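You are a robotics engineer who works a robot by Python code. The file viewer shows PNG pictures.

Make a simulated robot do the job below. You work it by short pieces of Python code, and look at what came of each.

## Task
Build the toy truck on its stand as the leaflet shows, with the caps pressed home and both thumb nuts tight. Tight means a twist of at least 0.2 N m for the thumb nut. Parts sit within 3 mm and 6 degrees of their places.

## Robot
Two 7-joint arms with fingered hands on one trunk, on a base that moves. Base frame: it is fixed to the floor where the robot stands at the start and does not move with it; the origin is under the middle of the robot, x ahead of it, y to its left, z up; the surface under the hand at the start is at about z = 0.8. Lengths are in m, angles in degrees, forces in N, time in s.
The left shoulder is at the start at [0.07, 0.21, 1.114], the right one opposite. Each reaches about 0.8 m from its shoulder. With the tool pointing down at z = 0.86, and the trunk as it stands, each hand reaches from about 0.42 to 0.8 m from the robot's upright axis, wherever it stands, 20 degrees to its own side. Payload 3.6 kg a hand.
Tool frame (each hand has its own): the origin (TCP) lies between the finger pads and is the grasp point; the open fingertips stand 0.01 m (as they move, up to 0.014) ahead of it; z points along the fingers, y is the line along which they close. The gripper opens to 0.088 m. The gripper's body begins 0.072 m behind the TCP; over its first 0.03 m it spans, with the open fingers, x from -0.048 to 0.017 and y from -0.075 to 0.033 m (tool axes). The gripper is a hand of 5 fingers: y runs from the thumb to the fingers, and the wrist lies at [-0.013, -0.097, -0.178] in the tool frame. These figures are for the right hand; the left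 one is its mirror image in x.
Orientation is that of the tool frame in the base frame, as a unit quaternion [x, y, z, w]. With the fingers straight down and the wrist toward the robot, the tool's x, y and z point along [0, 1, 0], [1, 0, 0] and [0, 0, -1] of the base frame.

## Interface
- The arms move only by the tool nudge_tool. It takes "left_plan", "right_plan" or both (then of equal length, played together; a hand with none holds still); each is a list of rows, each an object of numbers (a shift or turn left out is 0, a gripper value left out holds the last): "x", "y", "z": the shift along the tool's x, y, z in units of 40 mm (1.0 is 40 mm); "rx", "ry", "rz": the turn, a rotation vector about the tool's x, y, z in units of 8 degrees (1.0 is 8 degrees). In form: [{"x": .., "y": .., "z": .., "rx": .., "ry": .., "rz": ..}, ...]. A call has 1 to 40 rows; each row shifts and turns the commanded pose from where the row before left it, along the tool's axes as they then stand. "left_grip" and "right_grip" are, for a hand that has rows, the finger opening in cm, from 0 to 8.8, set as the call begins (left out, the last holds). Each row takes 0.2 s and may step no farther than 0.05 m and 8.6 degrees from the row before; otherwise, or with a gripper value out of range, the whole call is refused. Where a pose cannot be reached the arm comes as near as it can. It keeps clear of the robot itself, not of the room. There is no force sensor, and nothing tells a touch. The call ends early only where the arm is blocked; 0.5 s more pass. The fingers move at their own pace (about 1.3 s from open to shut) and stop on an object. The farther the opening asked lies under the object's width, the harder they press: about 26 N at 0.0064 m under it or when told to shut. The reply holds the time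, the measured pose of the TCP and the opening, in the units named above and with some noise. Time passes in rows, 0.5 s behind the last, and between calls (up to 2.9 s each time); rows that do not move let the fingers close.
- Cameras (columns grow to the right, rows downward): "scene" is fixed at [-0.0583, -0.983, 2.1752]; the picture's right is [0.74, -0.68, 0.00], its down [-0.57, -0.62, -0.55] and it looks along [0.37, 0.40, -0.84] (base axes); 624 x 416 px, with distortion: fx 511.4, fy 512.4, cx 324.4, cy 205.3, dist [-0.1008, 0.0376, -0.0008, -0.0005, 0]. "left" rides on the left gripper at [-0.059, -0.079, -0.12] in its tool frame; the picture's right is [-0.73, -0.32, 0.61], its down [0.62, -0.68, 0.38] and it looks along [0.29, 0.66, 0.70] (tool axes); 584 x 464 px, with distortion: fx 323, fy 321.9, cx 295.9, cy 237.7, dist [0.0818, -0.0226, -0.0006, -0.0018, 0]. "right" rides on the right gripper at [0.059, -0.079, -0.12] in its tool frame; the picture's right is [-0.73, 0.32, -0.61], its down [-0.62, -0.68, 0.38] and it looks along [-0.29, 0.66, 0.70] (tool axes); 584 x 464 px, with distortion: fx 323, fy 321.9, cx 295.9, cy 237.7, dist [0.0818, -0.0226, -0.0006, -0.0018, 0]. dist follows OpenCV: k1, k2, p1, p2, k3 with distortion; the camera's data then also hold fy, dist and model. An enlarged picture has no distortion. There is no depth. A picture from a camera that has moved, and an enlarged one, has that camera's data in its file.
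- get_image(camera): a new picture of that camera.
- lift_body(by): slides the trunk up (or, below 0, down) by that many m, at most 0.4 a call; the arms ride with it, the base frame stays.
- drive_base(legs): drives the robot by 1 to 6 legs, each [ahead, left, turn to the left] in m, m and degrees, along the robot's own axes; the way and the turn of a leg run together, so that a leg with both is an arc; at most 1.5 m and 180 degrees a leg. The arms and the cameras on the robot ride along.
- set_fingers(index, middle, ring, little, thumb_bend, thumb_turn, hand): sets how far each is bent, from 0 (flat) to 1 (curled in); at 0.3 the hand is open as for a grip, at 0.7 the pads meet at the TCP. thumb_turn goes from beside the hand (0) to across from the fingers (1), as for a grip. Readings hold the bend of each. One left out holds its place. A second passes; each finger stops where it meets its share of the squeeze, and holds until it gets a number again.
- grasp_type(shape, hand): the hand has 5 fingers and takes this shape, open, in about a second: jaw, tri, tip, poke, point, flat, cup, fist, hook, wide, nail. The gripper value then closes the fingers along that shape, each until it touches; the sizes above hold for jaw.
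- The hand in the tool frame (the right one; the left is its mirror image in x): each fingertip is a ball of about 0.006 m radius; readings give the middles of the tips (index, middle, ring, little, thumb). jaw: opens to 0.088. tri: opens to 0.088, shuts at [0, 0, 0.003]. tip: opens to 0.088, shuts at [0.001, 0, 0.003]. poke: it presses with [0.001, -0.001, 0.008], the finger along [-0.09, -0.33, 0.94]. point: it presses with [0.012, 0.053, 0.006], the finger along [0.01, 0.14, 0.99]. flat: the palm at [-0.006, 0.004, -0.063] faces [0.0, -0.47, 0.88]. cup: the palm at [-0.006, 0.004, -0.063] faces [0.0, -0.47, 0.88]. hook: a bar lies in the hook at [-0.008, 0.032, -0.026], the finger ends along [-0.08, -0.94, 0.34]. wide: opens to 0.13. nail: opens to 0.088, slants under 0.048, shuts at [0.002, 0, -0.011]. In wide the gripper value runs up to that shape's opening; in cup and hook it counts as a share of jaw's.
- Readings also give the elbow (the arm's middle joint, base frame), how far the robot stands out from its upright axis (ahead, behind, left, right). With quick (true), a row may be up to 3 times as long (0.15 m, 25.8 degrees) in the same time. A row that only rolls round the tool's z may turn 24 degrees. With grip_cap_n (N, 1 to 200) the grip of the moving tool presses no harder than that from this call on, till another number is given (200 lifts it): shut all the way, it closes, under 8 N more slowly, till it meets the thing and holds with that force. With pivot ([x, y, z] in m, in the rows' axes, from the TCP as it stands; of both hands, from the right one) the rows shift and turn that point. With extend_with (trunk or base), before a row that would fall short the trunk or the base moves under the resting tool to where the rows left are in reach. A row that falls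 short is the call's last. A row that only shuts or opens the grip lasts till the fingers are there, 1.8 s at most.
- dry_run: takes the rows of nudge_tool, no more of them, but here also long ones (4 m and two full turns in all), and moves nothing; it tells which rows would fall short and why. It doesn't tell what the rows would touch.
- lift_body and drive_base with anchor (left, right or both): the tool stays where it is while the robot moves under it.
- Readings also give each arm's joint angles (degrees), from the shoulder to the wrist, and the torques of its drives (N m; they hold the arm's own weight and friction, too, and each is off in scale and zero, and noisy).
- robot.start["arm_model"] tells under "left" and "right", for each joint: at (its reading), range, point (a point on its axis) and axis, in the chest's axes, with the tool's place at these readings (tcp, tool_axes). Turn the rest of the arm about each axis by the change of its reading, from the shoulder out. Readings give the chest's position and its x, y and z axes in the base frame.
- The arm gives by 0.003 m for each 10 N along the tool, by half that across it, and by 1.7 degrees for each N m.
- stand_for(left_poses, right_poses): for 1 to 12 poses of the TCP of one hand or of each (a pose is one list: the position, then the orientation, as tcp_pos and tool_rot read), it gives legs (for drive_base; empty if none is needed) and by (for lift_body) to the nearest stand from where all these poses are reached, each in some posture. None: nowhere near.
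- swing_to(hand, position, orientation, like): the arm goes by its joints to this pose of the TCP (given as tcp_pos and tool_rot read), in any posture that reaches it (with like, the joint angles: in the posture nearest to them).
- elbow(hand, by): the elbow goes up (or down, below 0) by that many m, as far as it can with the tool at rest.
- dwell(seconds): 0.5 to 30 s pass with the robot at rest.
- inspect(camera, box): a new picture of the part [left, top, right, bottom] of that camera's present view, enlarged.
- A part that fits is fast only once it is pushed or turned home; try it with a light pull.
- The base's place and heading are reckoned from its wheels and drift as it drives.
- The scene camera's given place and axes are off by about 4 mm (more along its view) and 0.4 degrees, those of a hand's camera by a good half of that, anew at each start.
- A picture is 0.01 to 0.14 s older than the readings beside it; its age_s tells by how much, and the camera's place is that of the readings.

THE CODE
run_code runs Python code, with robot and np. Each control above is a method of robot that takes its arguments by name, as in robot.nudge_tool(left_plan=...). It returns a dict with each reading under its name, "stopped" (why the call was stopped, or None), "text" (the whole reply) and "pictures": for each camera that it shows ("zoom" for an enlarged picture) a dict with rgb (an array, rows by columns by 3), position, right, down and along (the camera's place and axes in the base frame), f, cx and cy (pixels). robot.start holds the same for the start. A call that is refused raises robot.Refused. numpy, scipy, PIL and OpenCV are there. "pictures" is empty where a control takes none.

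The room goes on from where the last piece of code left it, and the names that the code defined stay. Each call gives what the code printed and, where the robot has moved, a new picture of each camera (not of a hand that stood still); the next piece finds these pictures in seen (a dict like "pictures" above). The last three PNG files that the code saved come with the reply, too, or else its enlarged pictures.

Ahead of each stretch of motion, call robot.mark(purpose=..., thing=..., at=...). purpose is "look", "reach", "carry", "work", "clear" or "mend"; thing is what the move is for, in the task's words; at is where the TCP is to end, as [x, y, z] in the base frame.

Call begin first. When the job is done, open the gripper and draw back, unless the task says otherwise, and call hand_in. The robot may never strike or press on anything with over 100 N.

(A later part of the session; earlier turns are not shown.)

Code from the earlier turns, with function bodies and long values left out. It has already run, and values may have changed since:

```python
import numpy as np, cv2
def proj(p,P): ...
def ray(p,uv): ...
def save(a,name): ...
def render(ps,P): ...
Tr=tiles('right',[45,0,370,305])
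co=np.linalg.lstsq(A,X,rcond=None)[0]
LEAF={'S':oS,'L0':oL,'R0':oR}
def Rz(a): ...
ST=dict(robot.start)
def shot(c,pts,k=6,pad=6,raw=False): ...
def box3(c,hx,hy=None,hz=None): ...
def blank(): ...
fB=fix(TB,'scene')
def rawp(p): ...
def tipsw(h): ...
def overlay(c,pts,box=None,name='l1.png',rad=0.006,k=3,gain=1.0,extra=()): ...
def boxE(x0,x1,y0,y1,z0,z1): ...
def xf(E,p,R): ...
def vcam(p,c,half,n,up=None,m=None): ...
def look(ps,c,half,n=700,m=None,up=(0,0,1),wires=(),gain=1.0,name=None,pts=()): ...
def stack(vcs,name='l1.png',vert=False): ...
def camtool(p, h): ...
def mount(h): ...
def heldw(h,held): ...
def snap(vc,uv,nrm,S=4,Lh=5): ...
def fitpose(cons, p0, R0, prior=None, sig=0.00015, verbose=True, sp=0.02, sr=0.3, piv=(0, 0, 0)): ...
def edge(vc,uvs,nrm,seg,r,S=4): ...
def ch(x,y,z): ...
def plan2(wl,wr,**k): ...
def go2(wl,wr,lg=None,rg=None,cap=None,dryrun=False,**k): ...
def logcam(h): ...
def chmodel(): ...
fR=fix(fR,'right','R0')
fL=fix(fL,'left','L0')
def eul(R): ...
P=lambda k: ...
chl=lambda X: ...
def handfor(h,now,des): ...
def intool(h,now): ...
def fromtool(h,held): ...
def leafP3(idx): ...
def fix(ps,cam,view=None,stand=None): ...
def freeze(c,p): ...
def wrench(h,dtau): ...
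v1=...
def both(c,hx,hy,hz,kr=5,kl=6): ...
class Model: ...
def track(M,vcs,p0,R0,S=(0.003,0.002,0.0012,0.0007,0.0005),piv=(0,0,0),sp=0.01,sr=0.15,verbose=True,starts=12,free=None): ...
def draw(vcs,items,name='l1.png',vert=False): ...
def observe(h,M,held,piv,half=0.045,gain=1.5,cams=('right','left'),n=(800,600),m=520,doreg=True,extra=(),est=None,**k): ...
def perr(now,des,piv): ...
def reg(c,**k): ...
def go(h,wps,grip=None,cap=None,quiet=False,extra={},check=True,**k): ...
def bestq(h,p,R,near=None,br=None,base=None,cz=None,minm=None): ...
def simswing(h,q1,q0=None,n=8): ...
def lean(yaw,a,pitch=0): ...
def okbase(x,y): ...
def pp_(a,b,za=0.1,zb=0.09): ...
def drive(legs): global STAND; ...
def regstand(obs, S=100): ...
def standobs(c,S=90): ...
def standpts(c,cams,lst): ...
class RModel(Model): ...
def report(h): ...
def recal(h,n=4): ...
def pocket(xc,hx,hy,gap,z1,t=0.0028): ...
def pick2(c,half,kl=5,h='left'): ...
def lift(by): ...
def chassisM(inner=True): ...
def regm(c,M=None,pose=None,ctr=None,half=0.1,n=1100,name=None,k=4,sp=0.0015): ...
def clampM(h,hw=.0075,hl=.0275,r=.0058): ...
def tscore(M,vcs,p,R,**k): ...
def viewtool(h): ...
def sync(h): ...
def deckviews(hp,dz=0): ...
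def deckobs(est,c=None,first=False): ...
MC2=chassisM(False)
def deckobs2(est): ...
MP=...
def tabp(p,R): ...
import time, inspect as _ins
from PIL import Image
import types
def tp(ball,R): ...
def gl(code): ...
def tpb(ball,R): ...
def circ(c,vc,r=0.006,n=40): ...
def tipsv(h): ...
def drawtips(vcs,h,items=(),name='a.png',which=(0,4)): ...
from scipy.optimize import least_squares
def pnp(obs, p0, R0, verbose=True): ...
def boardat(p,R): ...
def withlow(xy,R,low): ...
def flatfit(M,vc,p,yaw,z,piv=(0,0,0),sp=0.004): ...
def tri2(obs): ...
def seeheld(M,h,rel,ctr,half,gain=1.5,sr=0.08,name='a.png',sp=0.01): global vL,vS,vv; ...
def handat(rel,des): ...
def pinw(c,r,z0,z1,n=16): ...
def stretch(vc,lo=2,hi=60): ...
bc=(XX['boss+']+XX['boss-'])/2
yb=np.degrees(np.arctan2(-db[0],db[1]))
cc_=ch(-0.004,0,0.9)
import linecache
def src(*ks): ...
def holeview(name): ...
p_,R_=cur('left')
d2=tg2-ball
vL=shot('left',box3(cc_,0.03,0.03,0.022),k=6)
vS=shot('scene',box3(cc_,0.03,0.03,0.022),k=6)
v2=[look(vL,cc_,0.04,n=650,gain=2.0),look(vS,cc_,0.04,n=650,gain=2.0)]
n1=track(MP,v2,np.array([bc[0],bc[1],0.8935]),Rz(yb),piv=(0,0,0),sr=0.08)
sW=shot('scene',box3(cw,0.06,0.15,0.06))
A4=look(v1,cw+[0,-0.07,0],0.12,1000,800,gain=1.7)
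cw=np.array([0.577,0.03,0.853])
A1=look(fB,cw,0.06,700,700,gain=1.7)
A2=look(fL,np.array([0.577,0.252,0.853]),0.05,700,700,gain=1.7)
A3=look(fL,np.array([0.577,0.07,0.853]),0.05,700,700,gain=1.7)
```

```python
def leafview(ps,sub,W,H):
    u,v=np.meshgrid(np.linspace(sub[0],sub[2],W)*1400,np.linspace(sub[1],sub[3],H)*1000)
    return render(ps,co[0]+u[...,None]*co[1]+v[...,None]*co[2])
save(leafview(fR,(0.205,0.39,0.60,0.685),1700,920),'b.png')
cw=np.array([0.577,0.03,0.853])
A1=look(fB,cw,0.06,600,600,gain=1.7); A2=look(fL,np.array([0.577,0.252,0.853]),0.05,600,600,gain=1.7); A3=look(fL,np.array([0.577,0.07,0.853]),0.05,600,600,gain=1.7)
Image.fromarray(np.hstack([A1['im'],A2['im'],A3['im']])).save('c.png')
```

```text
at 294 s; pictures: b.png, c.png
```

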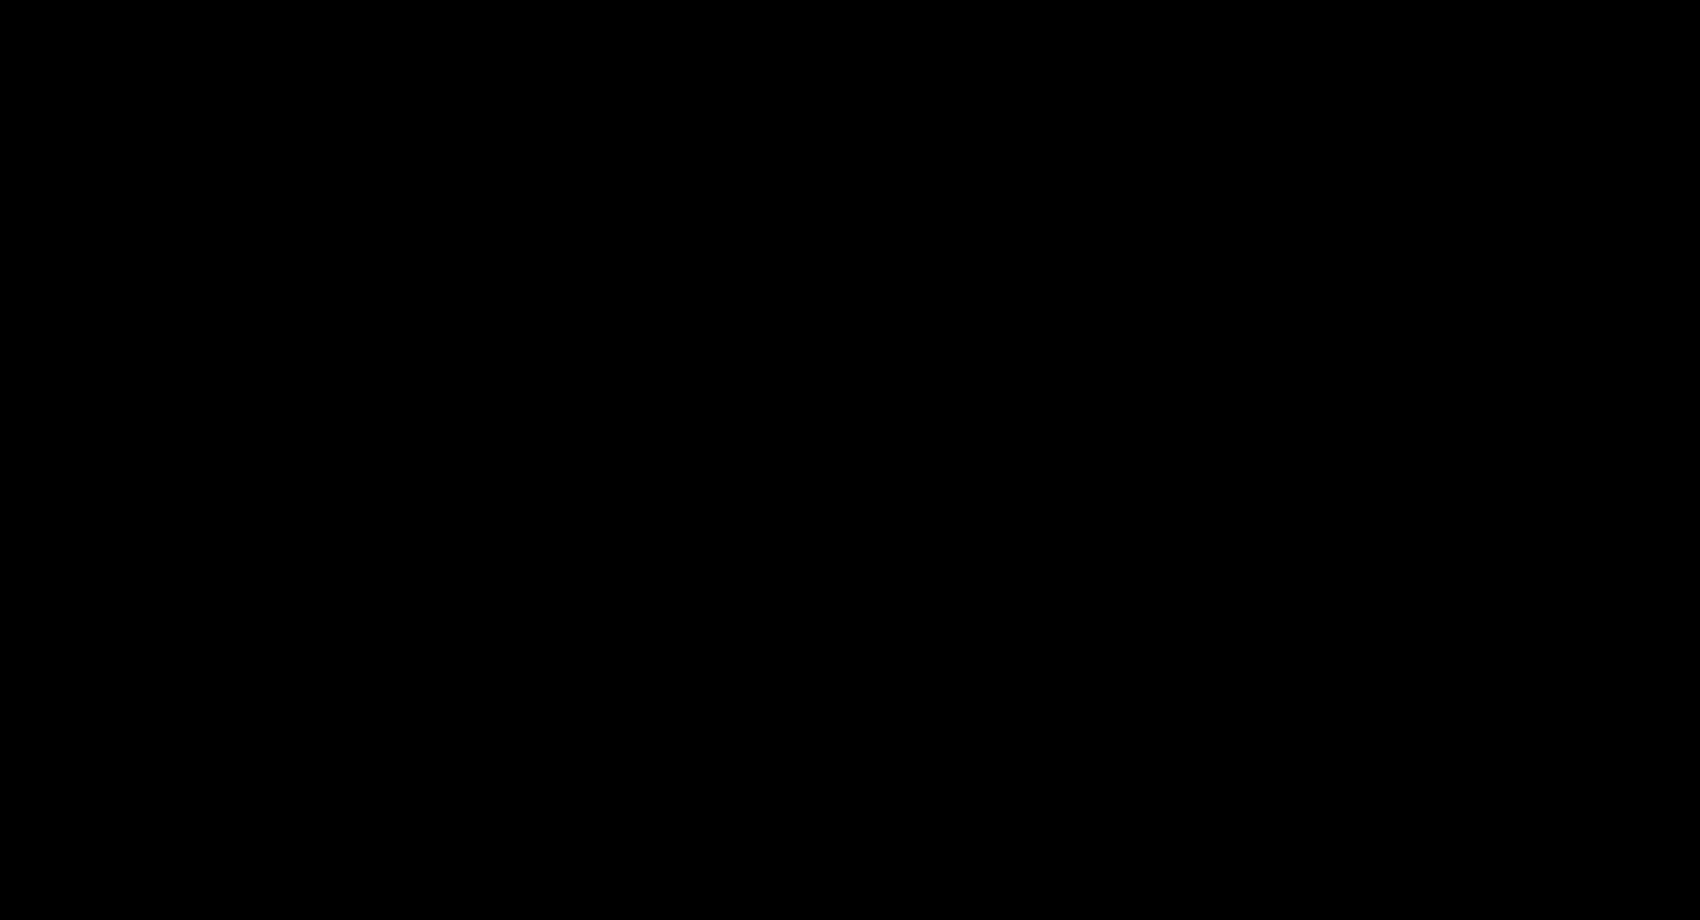

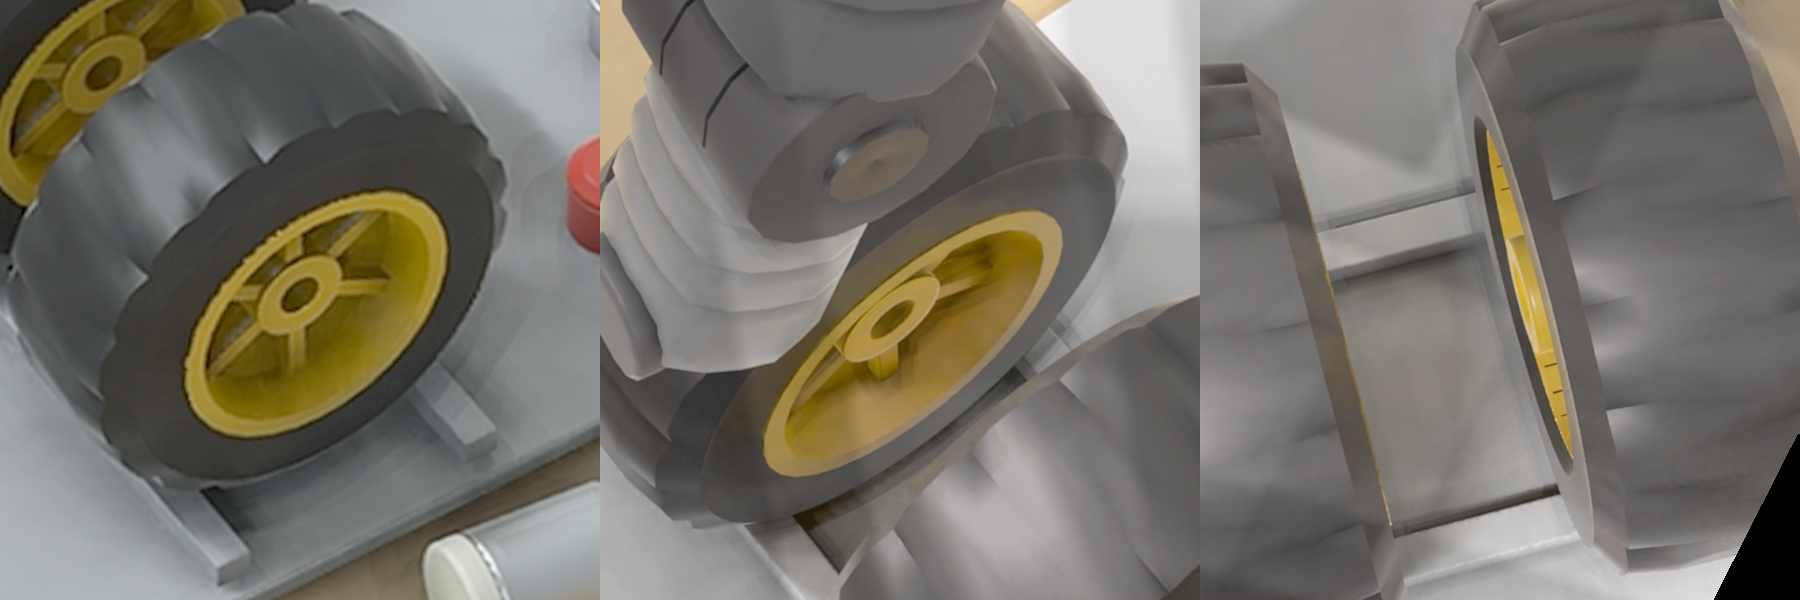

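```python
print(LEAF if not isinstance(LEAF,dict) else LEAF.keys(), co)
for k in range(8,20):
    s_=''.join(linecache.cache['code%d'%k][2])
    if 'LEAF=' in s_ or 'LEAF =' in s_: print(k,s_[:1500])
blank()
```

```text
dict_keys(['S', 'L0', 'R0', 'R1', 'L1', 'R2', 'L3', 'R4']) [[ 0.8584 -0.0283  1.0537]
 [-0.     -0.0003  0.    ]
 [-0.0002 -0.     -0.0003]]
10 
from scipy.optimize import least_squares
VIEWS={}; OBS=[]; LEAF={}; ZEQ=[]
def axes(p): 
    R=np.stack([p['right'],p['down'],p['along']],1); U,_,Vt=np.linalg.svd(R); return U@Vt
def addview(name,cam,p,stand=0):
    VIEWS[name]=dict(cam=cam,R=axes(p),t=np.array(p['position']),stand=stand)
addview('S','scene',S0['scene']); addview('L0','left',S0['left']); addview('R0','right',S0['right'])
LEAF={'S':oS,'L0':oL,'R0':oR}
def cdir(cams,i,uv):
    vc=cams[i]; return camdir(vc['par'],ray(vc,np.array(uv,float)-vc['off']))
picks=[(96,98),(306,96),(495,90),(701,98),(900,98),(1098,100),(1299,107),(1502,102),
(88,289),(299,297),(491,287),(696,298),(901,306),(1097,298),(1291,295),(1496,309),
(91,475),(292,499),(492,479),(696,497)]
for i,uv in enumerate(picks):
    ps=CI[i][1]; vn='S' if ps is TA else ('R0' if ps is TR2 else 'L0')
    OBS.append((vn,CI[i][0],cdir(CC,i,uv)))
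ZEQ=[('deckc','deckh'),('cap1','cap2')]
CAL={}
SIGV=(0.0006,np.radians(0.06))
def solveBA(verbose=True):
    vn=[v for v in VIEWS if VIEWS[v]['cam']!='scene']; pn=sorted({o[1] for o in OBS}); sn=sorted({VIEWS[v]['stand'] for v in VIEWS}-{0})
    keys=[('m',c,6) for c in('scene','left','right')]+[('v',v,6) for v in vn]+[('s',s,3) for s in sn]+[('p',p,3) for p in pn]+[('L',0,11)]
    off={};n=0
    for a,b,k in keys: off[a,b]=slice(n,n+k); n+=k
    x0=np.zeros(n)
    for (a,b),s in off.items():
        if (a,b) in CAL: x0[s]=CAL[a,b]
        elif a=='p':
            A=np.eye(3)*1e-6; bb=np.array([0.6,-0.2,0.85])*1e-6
at 294 s; pictures: l1.png
```

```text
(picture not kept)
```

```python
def leafview(ps,sub,W,H):
    u,v=np.meshgrid(np.linspace(sub[0],sub[2],W)*1400,np.linspace(sub[1],sub[3],H)*1000)
    return render(ps,co[0]+u[...,None]*co[1]+v[...,None]*co[2])
for nm in ['Tr','TR2','fR','TL2','dL','Ts']:
    im=leafview(globals()[nm],(0,0,1,1),140,100); print(nm,(im.sum(-1)>0).mean())
save(leafview(Tr,(0.205,0.39,0.60,0.685),1700,920),'b.png')
```

```text
Tr 0.9391428571428572
TR2 0.26021428571428573
fR 0.2512142857142857
TL2 0.17364285714285715
dL 0.07928571428571428
Ts 0.9982142857142857
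at 294 s; pictures: b.png
```

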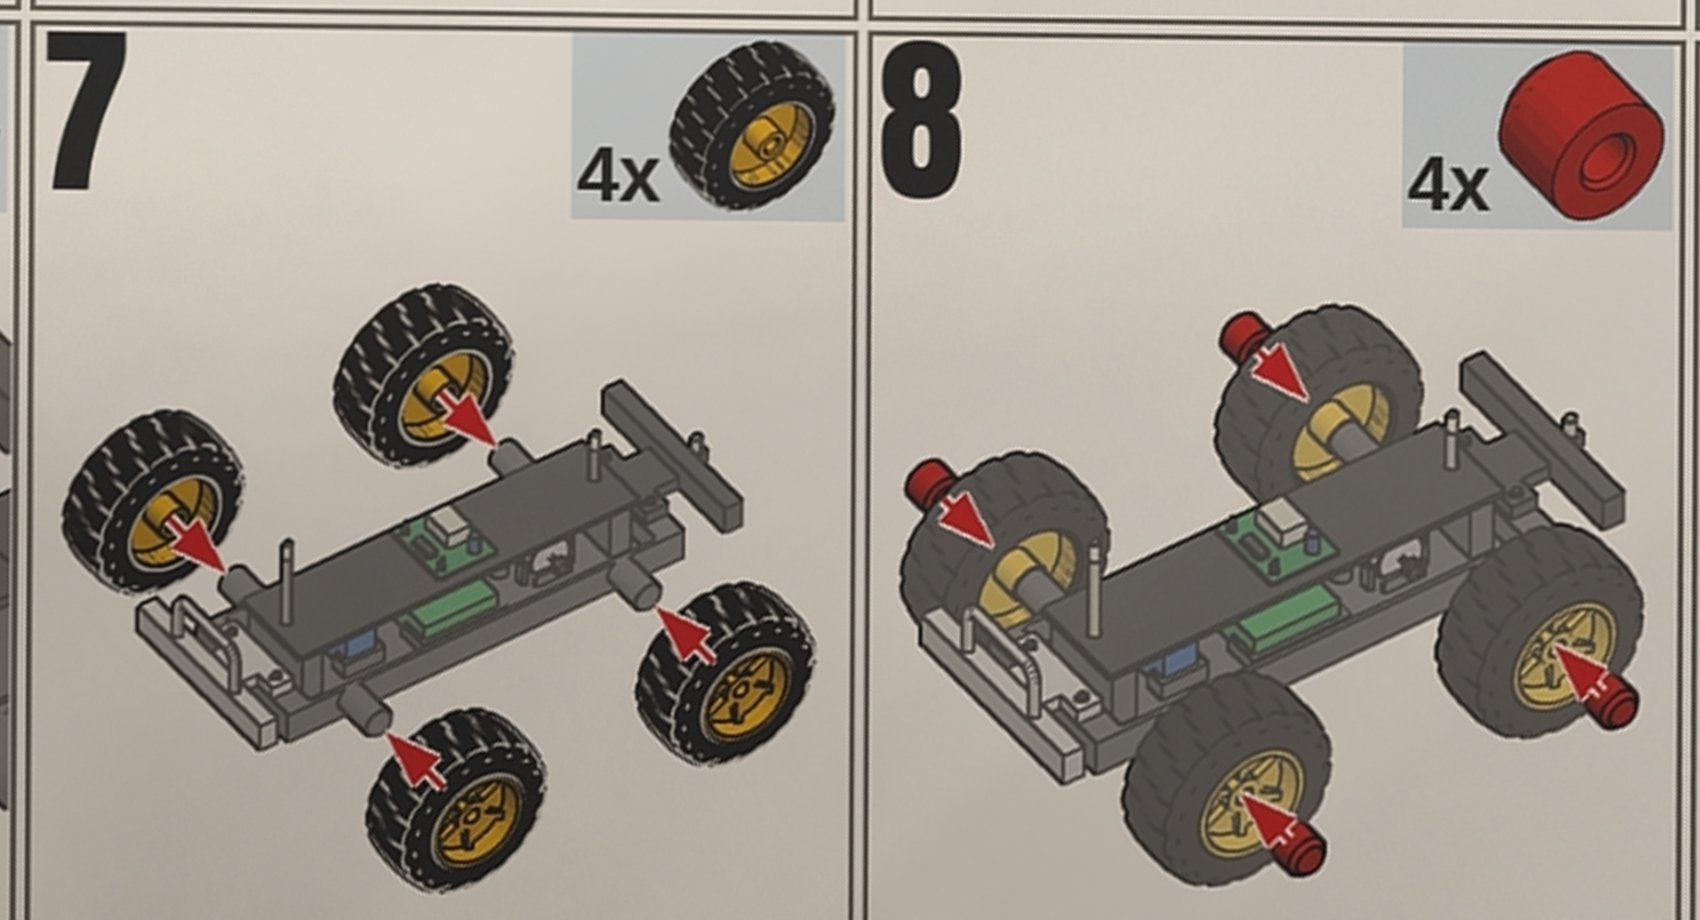

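```python
import re
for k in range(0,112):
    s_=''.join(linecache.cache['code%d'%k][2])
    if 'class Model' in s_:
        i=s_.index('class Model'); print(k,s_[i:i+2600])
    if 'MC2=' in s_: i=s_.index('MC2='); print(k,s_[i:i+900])
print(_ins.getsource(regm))
cw=np.array([0.577,0.252,0.853])
sW=shot('scene',box3(cw,0.06,0.06,0.06))
A1=look(sW,cw,0.055,800,800,gain=1.7); A2=look(fL,cw,0.055,800,800,gain=1.7)
stack([A1,A2],'a.png')
```

```text
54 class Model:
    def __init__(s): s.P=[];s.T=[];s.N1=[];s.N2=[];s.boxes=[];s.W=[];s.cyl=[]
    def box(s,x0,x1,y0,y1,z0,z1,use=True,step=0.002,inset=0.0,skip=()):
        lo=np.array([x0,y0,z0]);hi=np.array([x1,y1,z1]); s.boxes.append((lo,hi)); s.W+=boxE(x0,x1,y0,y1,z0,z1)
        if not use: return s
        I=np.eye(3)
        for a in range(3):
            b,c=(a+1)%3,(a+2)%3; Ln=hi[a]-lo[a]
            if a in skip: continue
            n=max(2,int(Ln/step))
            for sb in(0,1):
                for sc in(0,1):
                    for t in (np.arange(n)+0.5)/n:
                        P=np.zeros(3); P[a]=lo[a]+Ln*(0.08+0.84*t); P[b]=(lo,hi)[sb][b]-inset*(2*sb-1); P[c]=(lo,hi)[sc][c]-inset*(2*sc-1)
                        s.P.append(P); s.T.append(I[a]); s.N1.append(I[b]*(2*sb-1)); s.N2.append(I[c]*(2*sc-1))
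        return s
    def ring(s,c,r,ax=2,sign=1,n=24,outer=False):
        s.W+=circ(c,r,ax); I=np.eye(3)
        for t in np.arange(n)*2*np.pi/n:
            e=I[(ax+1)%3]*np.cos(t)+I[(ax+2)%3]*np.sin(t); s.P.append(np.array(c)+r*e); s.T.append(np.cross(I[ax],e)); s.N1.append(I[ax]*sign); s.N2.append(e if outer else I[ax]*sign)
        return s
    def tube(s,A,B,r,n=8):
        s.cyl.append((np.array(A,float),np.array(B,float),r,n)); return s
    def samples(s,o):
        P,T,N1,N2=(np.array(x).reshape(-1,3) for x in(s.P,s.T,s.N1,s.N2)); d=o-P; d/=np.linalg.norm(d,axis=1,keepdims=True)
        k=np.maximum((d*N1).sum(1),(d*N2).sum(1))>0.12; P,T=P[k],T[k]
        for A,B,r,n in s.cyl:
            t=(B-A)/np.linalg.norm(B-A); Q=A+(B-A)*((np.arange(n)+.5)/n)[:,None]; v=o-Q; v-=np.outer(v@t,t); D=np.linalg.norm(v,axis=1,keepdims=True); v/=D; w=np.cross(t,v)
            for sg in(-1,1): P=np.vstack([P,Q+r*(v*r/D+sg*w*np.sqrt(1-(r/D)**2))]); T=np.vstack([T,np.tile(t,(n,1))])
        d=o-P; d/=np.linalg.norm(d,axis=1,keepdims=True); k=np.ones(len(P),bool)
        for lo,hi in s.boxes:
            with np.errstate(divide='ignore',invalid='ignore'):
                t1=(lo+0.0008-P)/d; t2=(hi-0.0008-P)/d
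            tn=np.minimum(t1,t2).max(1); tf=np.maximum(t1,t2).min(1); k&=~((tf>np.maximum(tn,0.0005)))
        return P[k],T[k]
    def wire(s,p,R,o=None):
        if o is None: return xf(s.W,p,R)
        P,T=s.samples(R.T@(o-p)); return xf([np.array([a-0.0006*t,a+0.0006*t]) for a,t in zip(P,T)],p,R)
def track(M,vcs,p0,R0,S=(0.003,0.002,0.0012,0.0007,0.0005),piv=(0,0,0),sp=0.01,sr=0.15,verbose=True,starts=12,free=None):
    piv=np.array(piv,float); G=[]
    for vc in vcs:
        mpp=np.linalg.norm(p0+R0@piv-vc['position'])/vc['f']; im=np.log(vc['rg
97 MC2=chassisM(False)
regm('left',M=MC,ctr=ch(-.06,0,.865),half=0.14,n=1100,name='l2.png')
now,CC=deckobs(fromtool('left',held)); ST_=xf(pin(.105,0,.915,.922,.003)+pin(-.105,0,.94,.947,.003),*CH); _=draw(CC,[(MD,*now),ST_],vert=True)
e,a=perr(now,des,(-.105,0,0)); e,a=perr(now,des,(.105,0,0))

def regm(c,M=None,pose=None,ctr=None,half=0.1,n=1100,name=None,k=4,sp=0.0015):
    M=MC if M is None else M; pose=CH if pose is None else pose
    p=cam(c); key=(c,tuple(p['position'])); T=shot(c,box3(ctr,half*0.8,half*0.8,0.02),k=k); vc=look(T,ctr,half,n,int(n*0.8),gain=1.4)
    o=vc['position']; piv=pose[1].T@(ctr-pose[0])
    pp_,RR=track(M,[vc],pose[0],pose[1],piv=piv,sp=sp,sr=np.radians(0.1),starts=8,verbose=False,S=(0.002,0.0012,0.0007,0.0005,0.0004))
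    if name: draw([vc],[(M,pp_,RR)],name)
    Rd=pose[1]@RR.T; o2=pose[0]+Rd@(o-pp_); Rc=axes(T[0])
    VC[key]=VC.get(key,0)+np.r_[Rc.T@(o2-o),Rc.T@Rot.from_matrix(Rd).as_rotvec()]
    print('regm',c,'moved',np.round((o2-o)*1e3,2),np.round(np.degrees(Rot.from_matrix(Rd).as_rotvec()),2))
at 294 s; pictures: a.png
```

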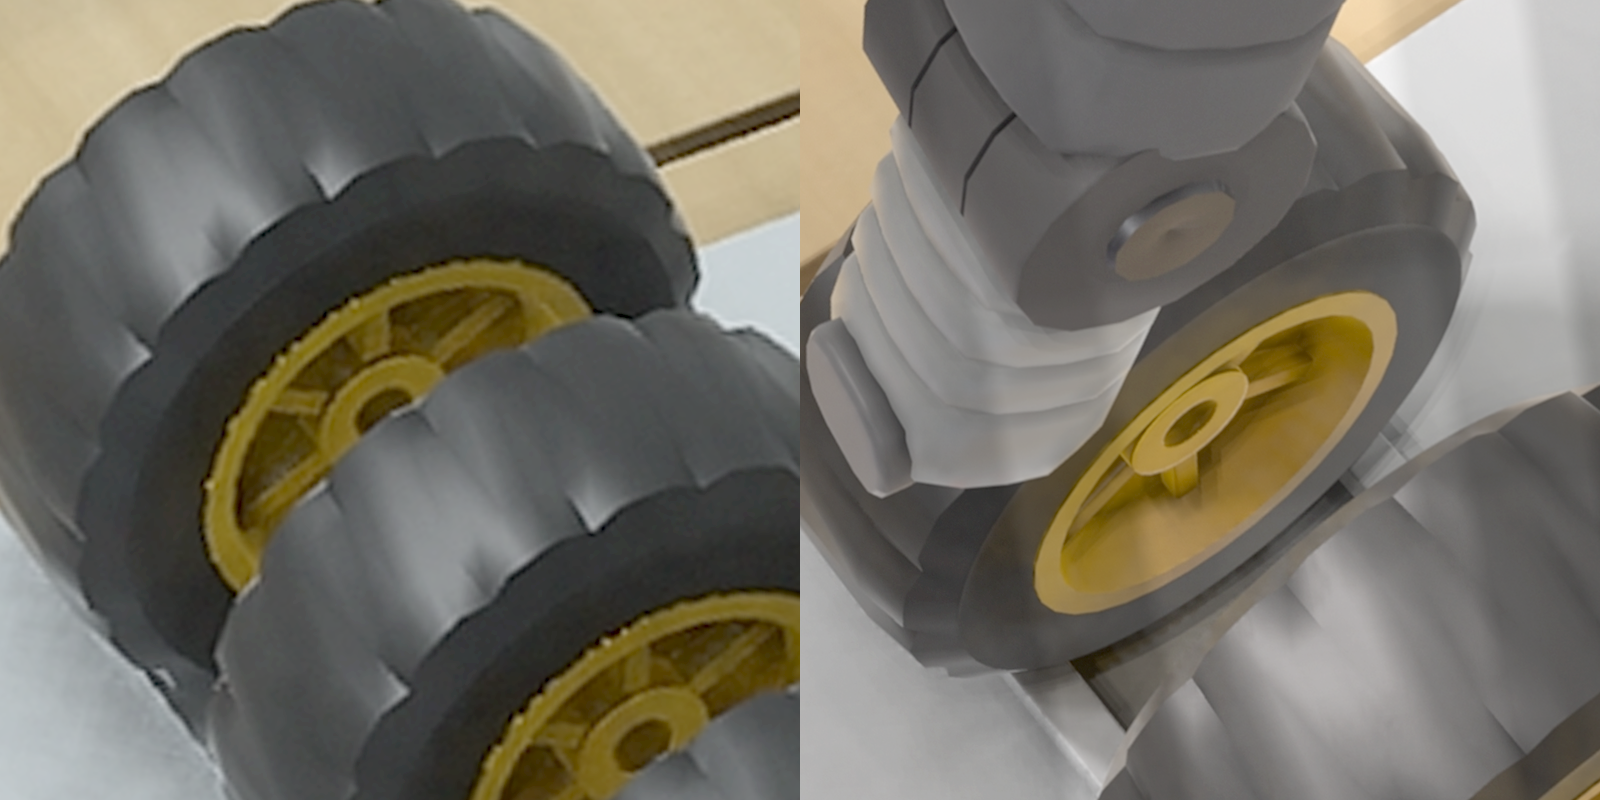

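```python
ballring=circ
def drawtips(vcs,h,items=(),name='a.png',which=(0,4)):
    T=tipsv(h)
    for vc in vcs:
        draw([vc],list(items),name)
        for i in which: cv2.polylines(vc['im'],[np.round(proj(vc,ballring(T[i],vc))*16).astype(np.int32)],False,(255,255,0),1,cv2.LINE_AA,4)
    stack(vcs,name); return T
import ast
def olddef(name,upto=110):
    found=None
    for k in range(upto):
        s_=''.join(linecache.cache['code%d'%k][2])
        try: tr=ast.parse(s_)
        except: continue
        for nd in tr.body:
            if isinstance(nd,ast.FunctionDef) and nd.name==name: found=ast.get_source_segment(s_,nd)
    return found
alldefs=set()
for k in range(110):
    try: tr=ast.parse(''.join(linecache.cache['code%d'%k][2]))
    except: continue
    alldefs|={nd.name for nd in tr.body if isinstance(nd,ast.FunctionDef)}
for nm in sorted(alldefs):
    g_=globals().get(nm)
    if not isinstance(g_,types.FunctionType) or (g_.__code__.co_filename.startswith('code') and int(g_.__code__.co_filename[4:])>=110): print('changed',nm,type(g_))
print(olddef('circ')); exec(olddef('circ')); exec(olddef('pin'))
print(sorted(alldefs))
# circle fit: points picked on rings of wheel 4
def ringres(vc,uvs,c,ax,r):
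    o=[]
    for uv in uvs:
        d=ray(vc,np.array(uv,float)); t=((c-vc['position'])@ax)/(d@ax); X=vc['position']+t*d; e=X-c; rr=np.linalg.norm(e); Y=c+e/rr*r
        tt=np.cross(ax,e/rr); a_=proj(vc,Y); b_=proj(vc,Y+tt*1e-4)-a_; n_=np.array([-b_[1],b_[0]])/np.linalg.norm(b_); o.append((np.array(uv)-a_)@n_*t*np.linalg.norm(d)/vc['f']*1e3)
    return o
rimS=[(203,520),(215,445),(262,375),(330,312),(400,276),(480,258),(540,266),(590,310),(235,590)]
rimL=[(597,325),(585,296),(555,291),(500,304),(420,358),(340,425),(275,502),(236,570),(245,603),(280,614),(350,596),(440,538),(520,452),(575,378)]
rinL=[(572,335),(545,315),(500,323),(262,565),(285,595),(350,580),(440,518),(520,435)]
hubS=[(320,440),(335,395),(370,365),(410,355),(440,368)]
hubL=[(448,378),(435,366),(400,377),(360,412),(336,455),(350,475),(395,459),(435,415)]
borL=[(417,408),(405,401),(380,415),(365,440),(375,447),(400,435)]
swL=[(660,275),(640,232),(590,226),(520,248),(450,292),(160,625),(175,560),(190,662),(250,668),(640,350)]
swS=[(130,540),(145,455),(210,345),(320,250),(430,195),(520,188),(590,215)]
def res(x):
    c=x[:3]; ax=Rz(x[3])@np.array([0,1.,0]); o=[]
    o+=ringres(A1,rimS,c,ax,x[4])+ringres(A2,rimL,c,ax,x[4])+ringres(A2,rinL,c,ax,x[5])
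    o+=ringres(A1,hubS,c+ax*x[6],ax,x[7])+ringres(A2,hubL,c+ax*x[6],ax,x[7])+ringres(A2,borL,c+ax*x[6],ax,x[8])
    o+=ringres(A2,swL,c+ax*x[9],ax,x[10])+ringres(A1,swS,c+ax*x[9],ax,x[10])
    return np.array(o)
s_=least_squares(res,[0.577,0.248,0.853,0,0.029,0.026,0.004,0.009,0.0045,0,0.042],x_scale=[1e-3]*3+[1]+[1e-3]*7); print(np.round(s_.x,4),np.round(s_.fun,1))
blank()
```

```text
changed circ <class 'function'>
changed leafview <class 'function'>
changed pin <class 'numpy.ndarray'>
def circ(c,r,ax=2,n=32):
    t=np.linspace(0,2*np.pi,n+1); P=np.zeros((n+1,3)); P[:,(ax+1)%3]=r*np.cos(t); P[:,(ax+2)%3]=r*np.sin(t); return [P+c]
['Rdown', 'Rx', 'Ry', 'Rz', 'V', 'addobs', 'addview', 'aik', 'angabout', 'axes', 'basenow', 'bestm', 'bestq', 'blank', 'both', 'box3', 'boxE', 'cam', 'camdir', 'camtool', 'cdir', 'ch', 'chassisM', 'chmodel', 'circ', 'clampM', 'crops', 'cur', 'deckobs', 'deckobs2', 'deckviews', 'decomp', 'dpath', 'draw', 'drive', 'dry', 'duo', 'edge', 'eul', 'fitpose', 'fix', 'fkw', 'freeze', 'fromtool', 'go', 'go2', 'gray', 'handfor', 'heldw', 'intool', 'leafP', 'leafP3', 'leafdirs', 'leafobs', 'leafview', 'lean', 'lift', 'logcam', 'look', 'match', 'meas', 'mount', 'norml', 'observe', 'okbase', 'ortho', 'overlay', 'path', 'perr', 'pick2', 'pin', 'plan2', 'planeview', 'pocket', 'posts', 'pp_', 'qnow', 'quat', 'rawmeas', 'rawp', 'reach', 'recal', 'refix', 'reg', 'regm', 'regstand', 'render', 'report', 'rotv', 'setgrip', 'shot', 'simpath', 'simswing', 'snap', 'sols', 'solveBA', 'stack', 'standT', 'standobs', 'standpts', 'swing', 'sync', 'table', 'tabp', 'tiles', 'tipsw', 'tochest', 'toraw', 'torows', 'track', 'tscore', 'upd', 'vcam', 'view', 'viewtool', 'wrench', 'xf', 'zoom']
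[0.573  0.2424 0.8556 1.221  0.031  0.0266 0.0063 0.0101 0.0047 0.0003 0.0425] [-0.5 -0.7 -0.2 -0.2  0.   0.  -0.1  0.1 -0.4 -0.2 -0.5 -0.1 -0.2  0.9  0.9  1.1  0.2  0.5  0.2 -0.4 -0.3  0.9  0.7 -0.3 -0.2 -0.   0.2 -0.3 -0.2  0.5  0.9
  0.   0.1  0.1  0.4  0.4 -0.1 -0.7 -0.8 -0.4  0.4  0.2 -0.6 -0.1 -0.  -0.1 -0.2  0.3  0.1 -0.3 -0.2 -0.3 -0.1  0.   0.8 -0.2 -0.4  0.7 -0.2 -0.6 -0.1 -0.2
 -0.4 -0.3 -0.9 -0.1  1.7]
at 294 s; pictures: l1.png
```

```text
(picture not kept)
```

```python
def wheelM(W=0.042,hin=0.0):
    M=Model()
    M.ring((0,0,0),0.031,1,-1,48).ring((0,0,0),0.0266,1,-1,24).ring((0,0.0063,0),0.010,1,-1,16).ring((0,0.0063,0),0.0047,1,-1,10).ring((0,0,0),0.0425,1,-1,20)
    M.ring((0,W,0),0.031,1,1,48).ring((0,W+hin,0),0.010,1,1,16).ring((0,W+hin,0),0.0047,1,1,10).ring((0,W,0),0.0425,1,1,20)
    M.tube((0,0.008,0),(0,W-0.008,0),0.0515,5)
    return M
MW=wheelM()
WH=[]; ims=[]
for i in range(4):
    p0=np.array([0.573+0.0016*(3-i),0.2424-0.074*(3-i),0.8556])
    vb=look(fB,p0,0.06,600,600,gain=1.7); vl=look(fL,p0+[0,0.02,0],0.06,600,600,gain=1.7)
    o=track(MW,[vb,vl],p0,Rz(1.2),sp=[0.003,0.003,0.0005],sr=[0.01,1e-4,0.02],starts=10); WH.append(o); print(i,np.round(o[0],4),eul(o[1]))
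    draw([vb],[(MW,*o)]); vl['im']=vl['rgb'].copy()
    for e in MW.wire(*o): cv2.polylines(vl['im'],[np.round(proj(vl,e)*16).astype(np.int32)],False,(0,255,255),1,cv2.LINE_AA,4)
    ims.append(np.vstack([vb['im'],vl['im']]))
Image.fromarray(np.hstack(ims[:3])).save('a.png')
```

```text
track dp [-1.   1.3  0.1] +- [0.2 0.1 0.2] drot [1.8 0.  1.3] +- [0.3 0.  0.4] score [0.55 0.3 ]
0 [0.5768 0.0217 0.8557] [ 1.75 -0.06  2.46]
track dp [-1.1  1.5  0. ] +- [0.5 0.8 1. ] drot [-0.2  0.  -0.4] +- [0.5 0.  0.6] score [0.44 0.05]
1 [0.5751 0.0959 0.8556] [-0.2   0.    0.75]
track dp [-0.3  1.5 -0.7] +- [0.2 0.1 0.3] drot [ 0.1 -0.  -0.2] +- [0.2 0.  0.3] score [0.4  0.58]
2 [0.5743 0.1699 0.8549] [ 0.11 -0.    0.95]
track dp [ 0.1  0.2 -0.5] +- [0.2 0.2 0.4] drot [ 0.2  0.  -0.4] +- [0.3 0.  0.3] score [0.34 0.67]
3 [0.5731 0.2426 0.8551] [ 0.15 -0.    0.83]
at 294 s; pictures: l1.png, a.png
```

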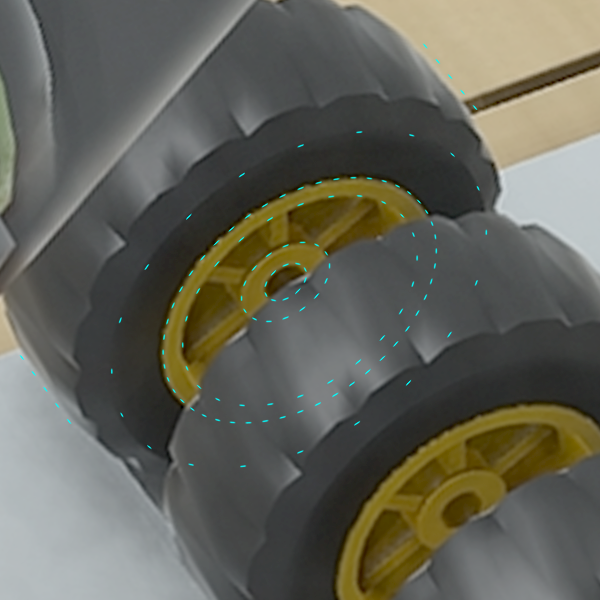

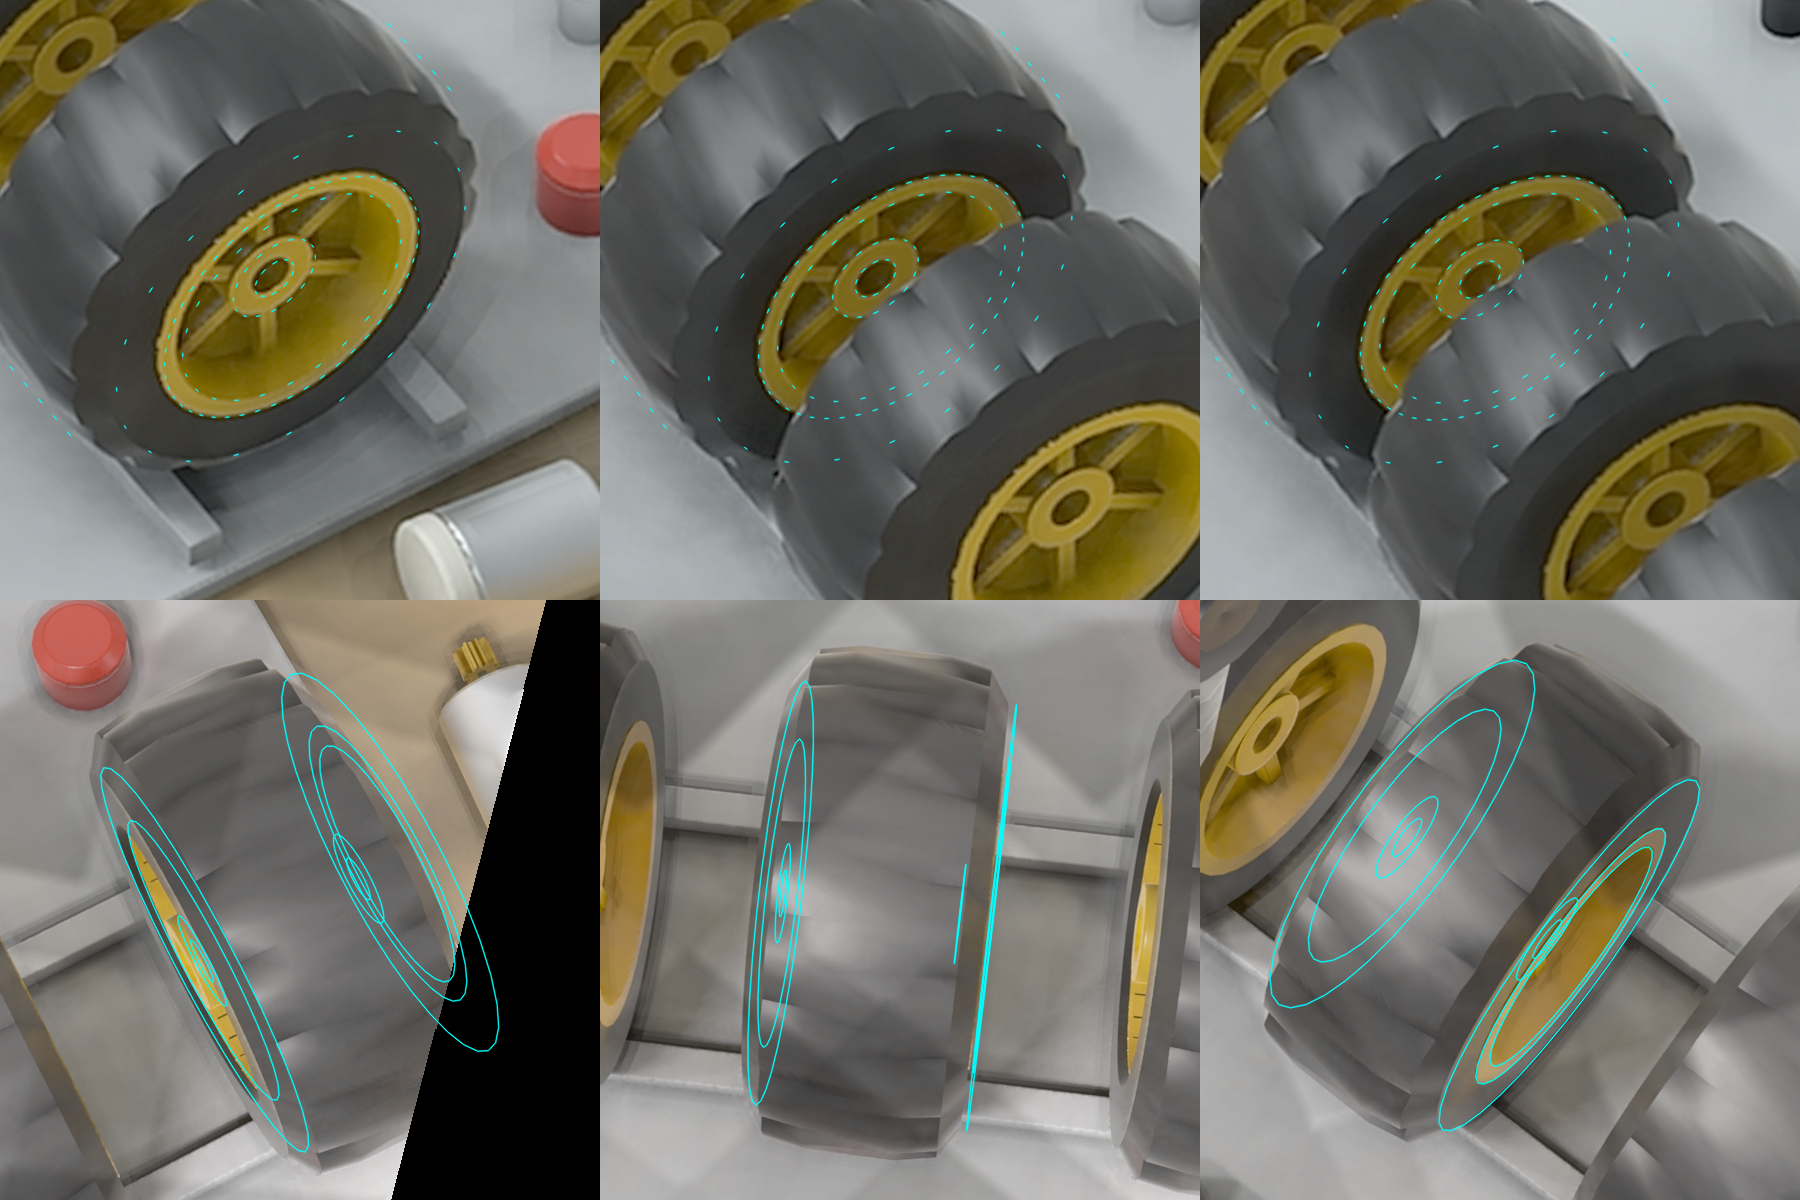

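```python
for nm in ['okbase','plan2','drive','lift','standobs','standpts','swing','go2','path','report','aik','tochest','standT','reg']:
    print(olddef(nm)); print()
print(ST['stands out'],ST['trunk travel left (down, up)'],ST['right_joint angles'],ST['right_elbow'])
blank()
```

```text
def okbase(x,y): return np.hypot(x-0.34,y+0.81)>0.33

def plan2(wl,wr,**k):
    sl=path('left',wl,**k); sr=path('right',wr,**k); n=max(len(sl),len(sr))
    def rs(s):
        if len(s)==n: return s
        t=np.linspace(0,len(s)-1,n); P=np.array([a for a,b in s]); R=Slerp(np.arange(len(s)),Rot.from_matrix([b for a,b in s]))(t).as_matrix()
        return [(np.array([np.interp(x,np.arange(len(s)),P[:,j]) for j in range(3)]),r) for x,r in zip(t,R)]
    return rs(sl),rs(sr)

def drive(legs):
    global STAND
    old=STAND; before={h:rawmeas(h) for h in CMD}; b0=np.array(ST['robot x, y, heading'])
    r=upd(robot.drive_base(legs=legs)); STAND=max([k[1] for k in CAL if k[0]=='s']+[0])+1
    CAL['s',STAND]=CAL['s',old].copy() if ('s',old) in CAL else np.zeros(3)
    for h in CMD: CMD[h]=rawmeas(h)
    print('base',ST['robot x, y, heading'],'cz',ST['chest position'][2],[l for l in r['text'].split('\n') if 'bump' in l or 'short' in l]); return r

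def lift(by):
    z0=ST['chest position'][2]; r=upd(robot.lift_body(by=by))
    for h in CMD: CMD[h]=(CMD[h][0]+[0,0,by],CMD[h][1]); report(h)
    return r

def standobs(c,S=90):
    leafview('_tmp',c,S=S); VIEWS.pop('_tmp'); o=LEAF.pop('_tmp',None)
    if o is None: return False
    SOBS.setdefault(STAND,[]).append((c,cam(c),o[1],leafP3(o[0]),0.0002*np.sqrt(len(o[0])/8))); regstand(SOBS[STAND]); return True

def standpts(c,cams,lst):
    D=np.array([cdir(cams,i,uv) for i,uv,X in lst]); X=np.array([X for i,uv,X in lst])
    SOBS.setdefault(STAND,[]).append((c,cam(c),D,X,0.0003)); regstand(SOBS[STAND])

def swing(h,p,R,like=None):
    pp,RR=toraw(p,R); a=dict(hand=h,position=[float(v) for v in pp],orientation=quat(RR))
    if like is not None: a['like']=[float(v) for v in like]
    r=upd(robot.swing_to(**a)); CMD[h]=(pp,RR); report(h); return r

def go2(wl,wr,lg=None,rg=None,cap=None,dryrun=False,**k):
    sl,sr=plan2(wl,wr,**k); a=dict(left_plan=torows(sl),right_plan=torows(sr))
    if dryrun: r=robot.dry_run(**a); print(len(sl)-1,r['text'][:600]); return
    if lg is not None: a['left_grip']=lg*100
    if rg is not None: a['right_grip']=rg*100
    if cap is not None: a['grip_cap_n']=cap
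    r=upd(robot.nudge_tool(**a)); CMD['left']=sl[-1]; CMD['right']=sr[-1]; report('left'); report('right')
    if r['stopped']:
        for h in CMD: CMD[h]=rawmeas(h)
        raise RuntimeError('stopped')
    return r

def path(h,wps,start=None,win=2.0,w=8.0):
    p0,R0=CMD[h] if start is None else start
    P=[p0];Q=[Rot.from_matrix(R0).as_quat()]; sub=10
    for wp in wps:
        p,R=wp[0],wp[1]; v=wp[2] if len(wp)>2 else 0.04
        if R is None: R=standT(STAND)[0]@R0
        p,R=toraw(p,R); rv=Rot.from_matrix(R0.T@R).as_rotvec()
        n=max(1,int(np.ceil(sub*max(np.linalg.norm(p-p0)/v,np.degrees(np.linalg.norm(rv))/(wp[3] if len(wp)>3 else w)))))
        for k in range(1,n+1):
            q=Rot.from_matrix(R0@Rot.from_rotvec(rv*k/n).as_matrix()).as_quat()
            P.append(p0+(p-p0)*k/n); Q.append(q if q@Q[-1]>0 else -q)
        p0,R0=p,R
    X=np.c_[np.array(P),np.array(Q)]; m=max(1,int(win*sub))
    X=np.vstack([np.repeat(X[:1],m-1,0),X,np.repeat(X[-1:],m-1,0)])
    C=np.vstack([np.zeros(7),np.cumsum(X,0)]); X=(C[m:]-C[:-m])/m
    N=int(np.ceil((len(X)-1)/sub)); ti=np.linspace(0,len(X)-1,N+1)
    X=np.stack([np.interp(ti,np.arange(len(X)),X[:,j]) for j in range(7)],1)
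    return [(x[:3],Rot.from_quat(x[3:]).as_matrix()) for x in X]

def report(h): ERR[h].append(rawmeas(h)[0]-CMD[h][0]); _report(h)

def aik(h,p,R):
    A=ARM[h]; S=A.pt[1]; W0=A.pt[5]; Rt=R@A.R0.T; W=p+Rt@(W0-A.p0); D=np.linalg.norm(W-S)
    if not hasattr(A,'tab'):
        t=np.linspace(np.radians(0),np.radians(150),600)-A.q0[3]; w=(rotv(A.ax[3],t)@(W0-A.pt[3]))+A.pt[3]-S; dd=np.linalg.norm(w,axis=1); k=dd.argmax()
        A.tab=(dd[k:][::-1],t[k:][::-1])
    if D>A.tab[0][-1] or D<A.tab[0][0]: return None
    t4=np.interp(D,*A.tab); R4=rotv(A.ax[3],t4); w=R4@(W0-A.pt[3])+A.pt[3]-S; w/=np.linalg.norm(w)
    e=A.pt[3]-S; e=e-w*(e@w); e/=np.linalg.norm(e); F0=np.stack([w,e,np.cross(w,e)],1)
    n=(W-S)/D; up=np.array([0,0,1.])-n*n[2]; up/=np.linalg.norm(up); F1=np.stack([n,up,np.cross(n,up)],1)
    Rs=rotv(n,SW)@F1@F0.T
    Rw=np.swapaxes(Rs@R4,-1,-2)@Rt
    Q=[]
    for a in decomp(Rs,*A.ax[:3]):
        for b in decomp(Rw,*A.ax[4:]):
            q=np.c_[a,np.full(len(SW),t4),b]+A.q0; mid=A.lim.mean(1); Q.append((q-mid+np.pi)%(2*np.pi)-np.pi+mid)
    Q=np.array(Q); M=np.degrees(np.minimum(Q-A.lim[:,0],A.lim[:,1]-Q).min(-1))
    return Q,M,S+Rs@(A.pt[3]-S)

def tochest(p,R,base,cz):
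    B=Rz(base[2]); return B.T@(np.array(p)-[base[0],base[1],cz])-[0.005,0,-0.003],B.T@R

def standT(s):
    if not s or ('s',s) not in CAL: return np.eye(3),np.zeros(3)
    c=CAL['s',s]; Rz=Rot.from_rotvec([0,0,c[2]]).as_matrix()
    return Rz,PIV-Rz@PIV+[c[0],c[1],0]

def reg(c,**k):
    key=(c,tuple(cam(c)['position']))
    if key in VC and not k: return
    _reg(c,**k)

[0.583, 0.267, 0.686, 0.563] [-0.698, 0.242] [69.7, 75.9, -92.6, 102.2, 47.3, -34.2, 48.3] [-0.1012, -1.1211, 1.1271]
at 294 s; pictures: l1.png
```

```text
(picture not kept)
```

```python
leafpic=leafview; exec(olddef('leafview'))
cb=np.array([0.44,-0.58,0.84])
sBd=shot('scene',box3(cb,0.08,0.19,0.05)); lBd=shot('left',box3(cb,0.08,0.19,0.05),k=5)
A1=look(sBd,cb,0.19,1000,1000,gain=1.4); A2=look(lBd,cb+[0,0.03,0],0.17,1000,1000,gain=1.4)
stack([A1,A2],'a.png')
```

```text
at 294 s; pictures: a.png
```

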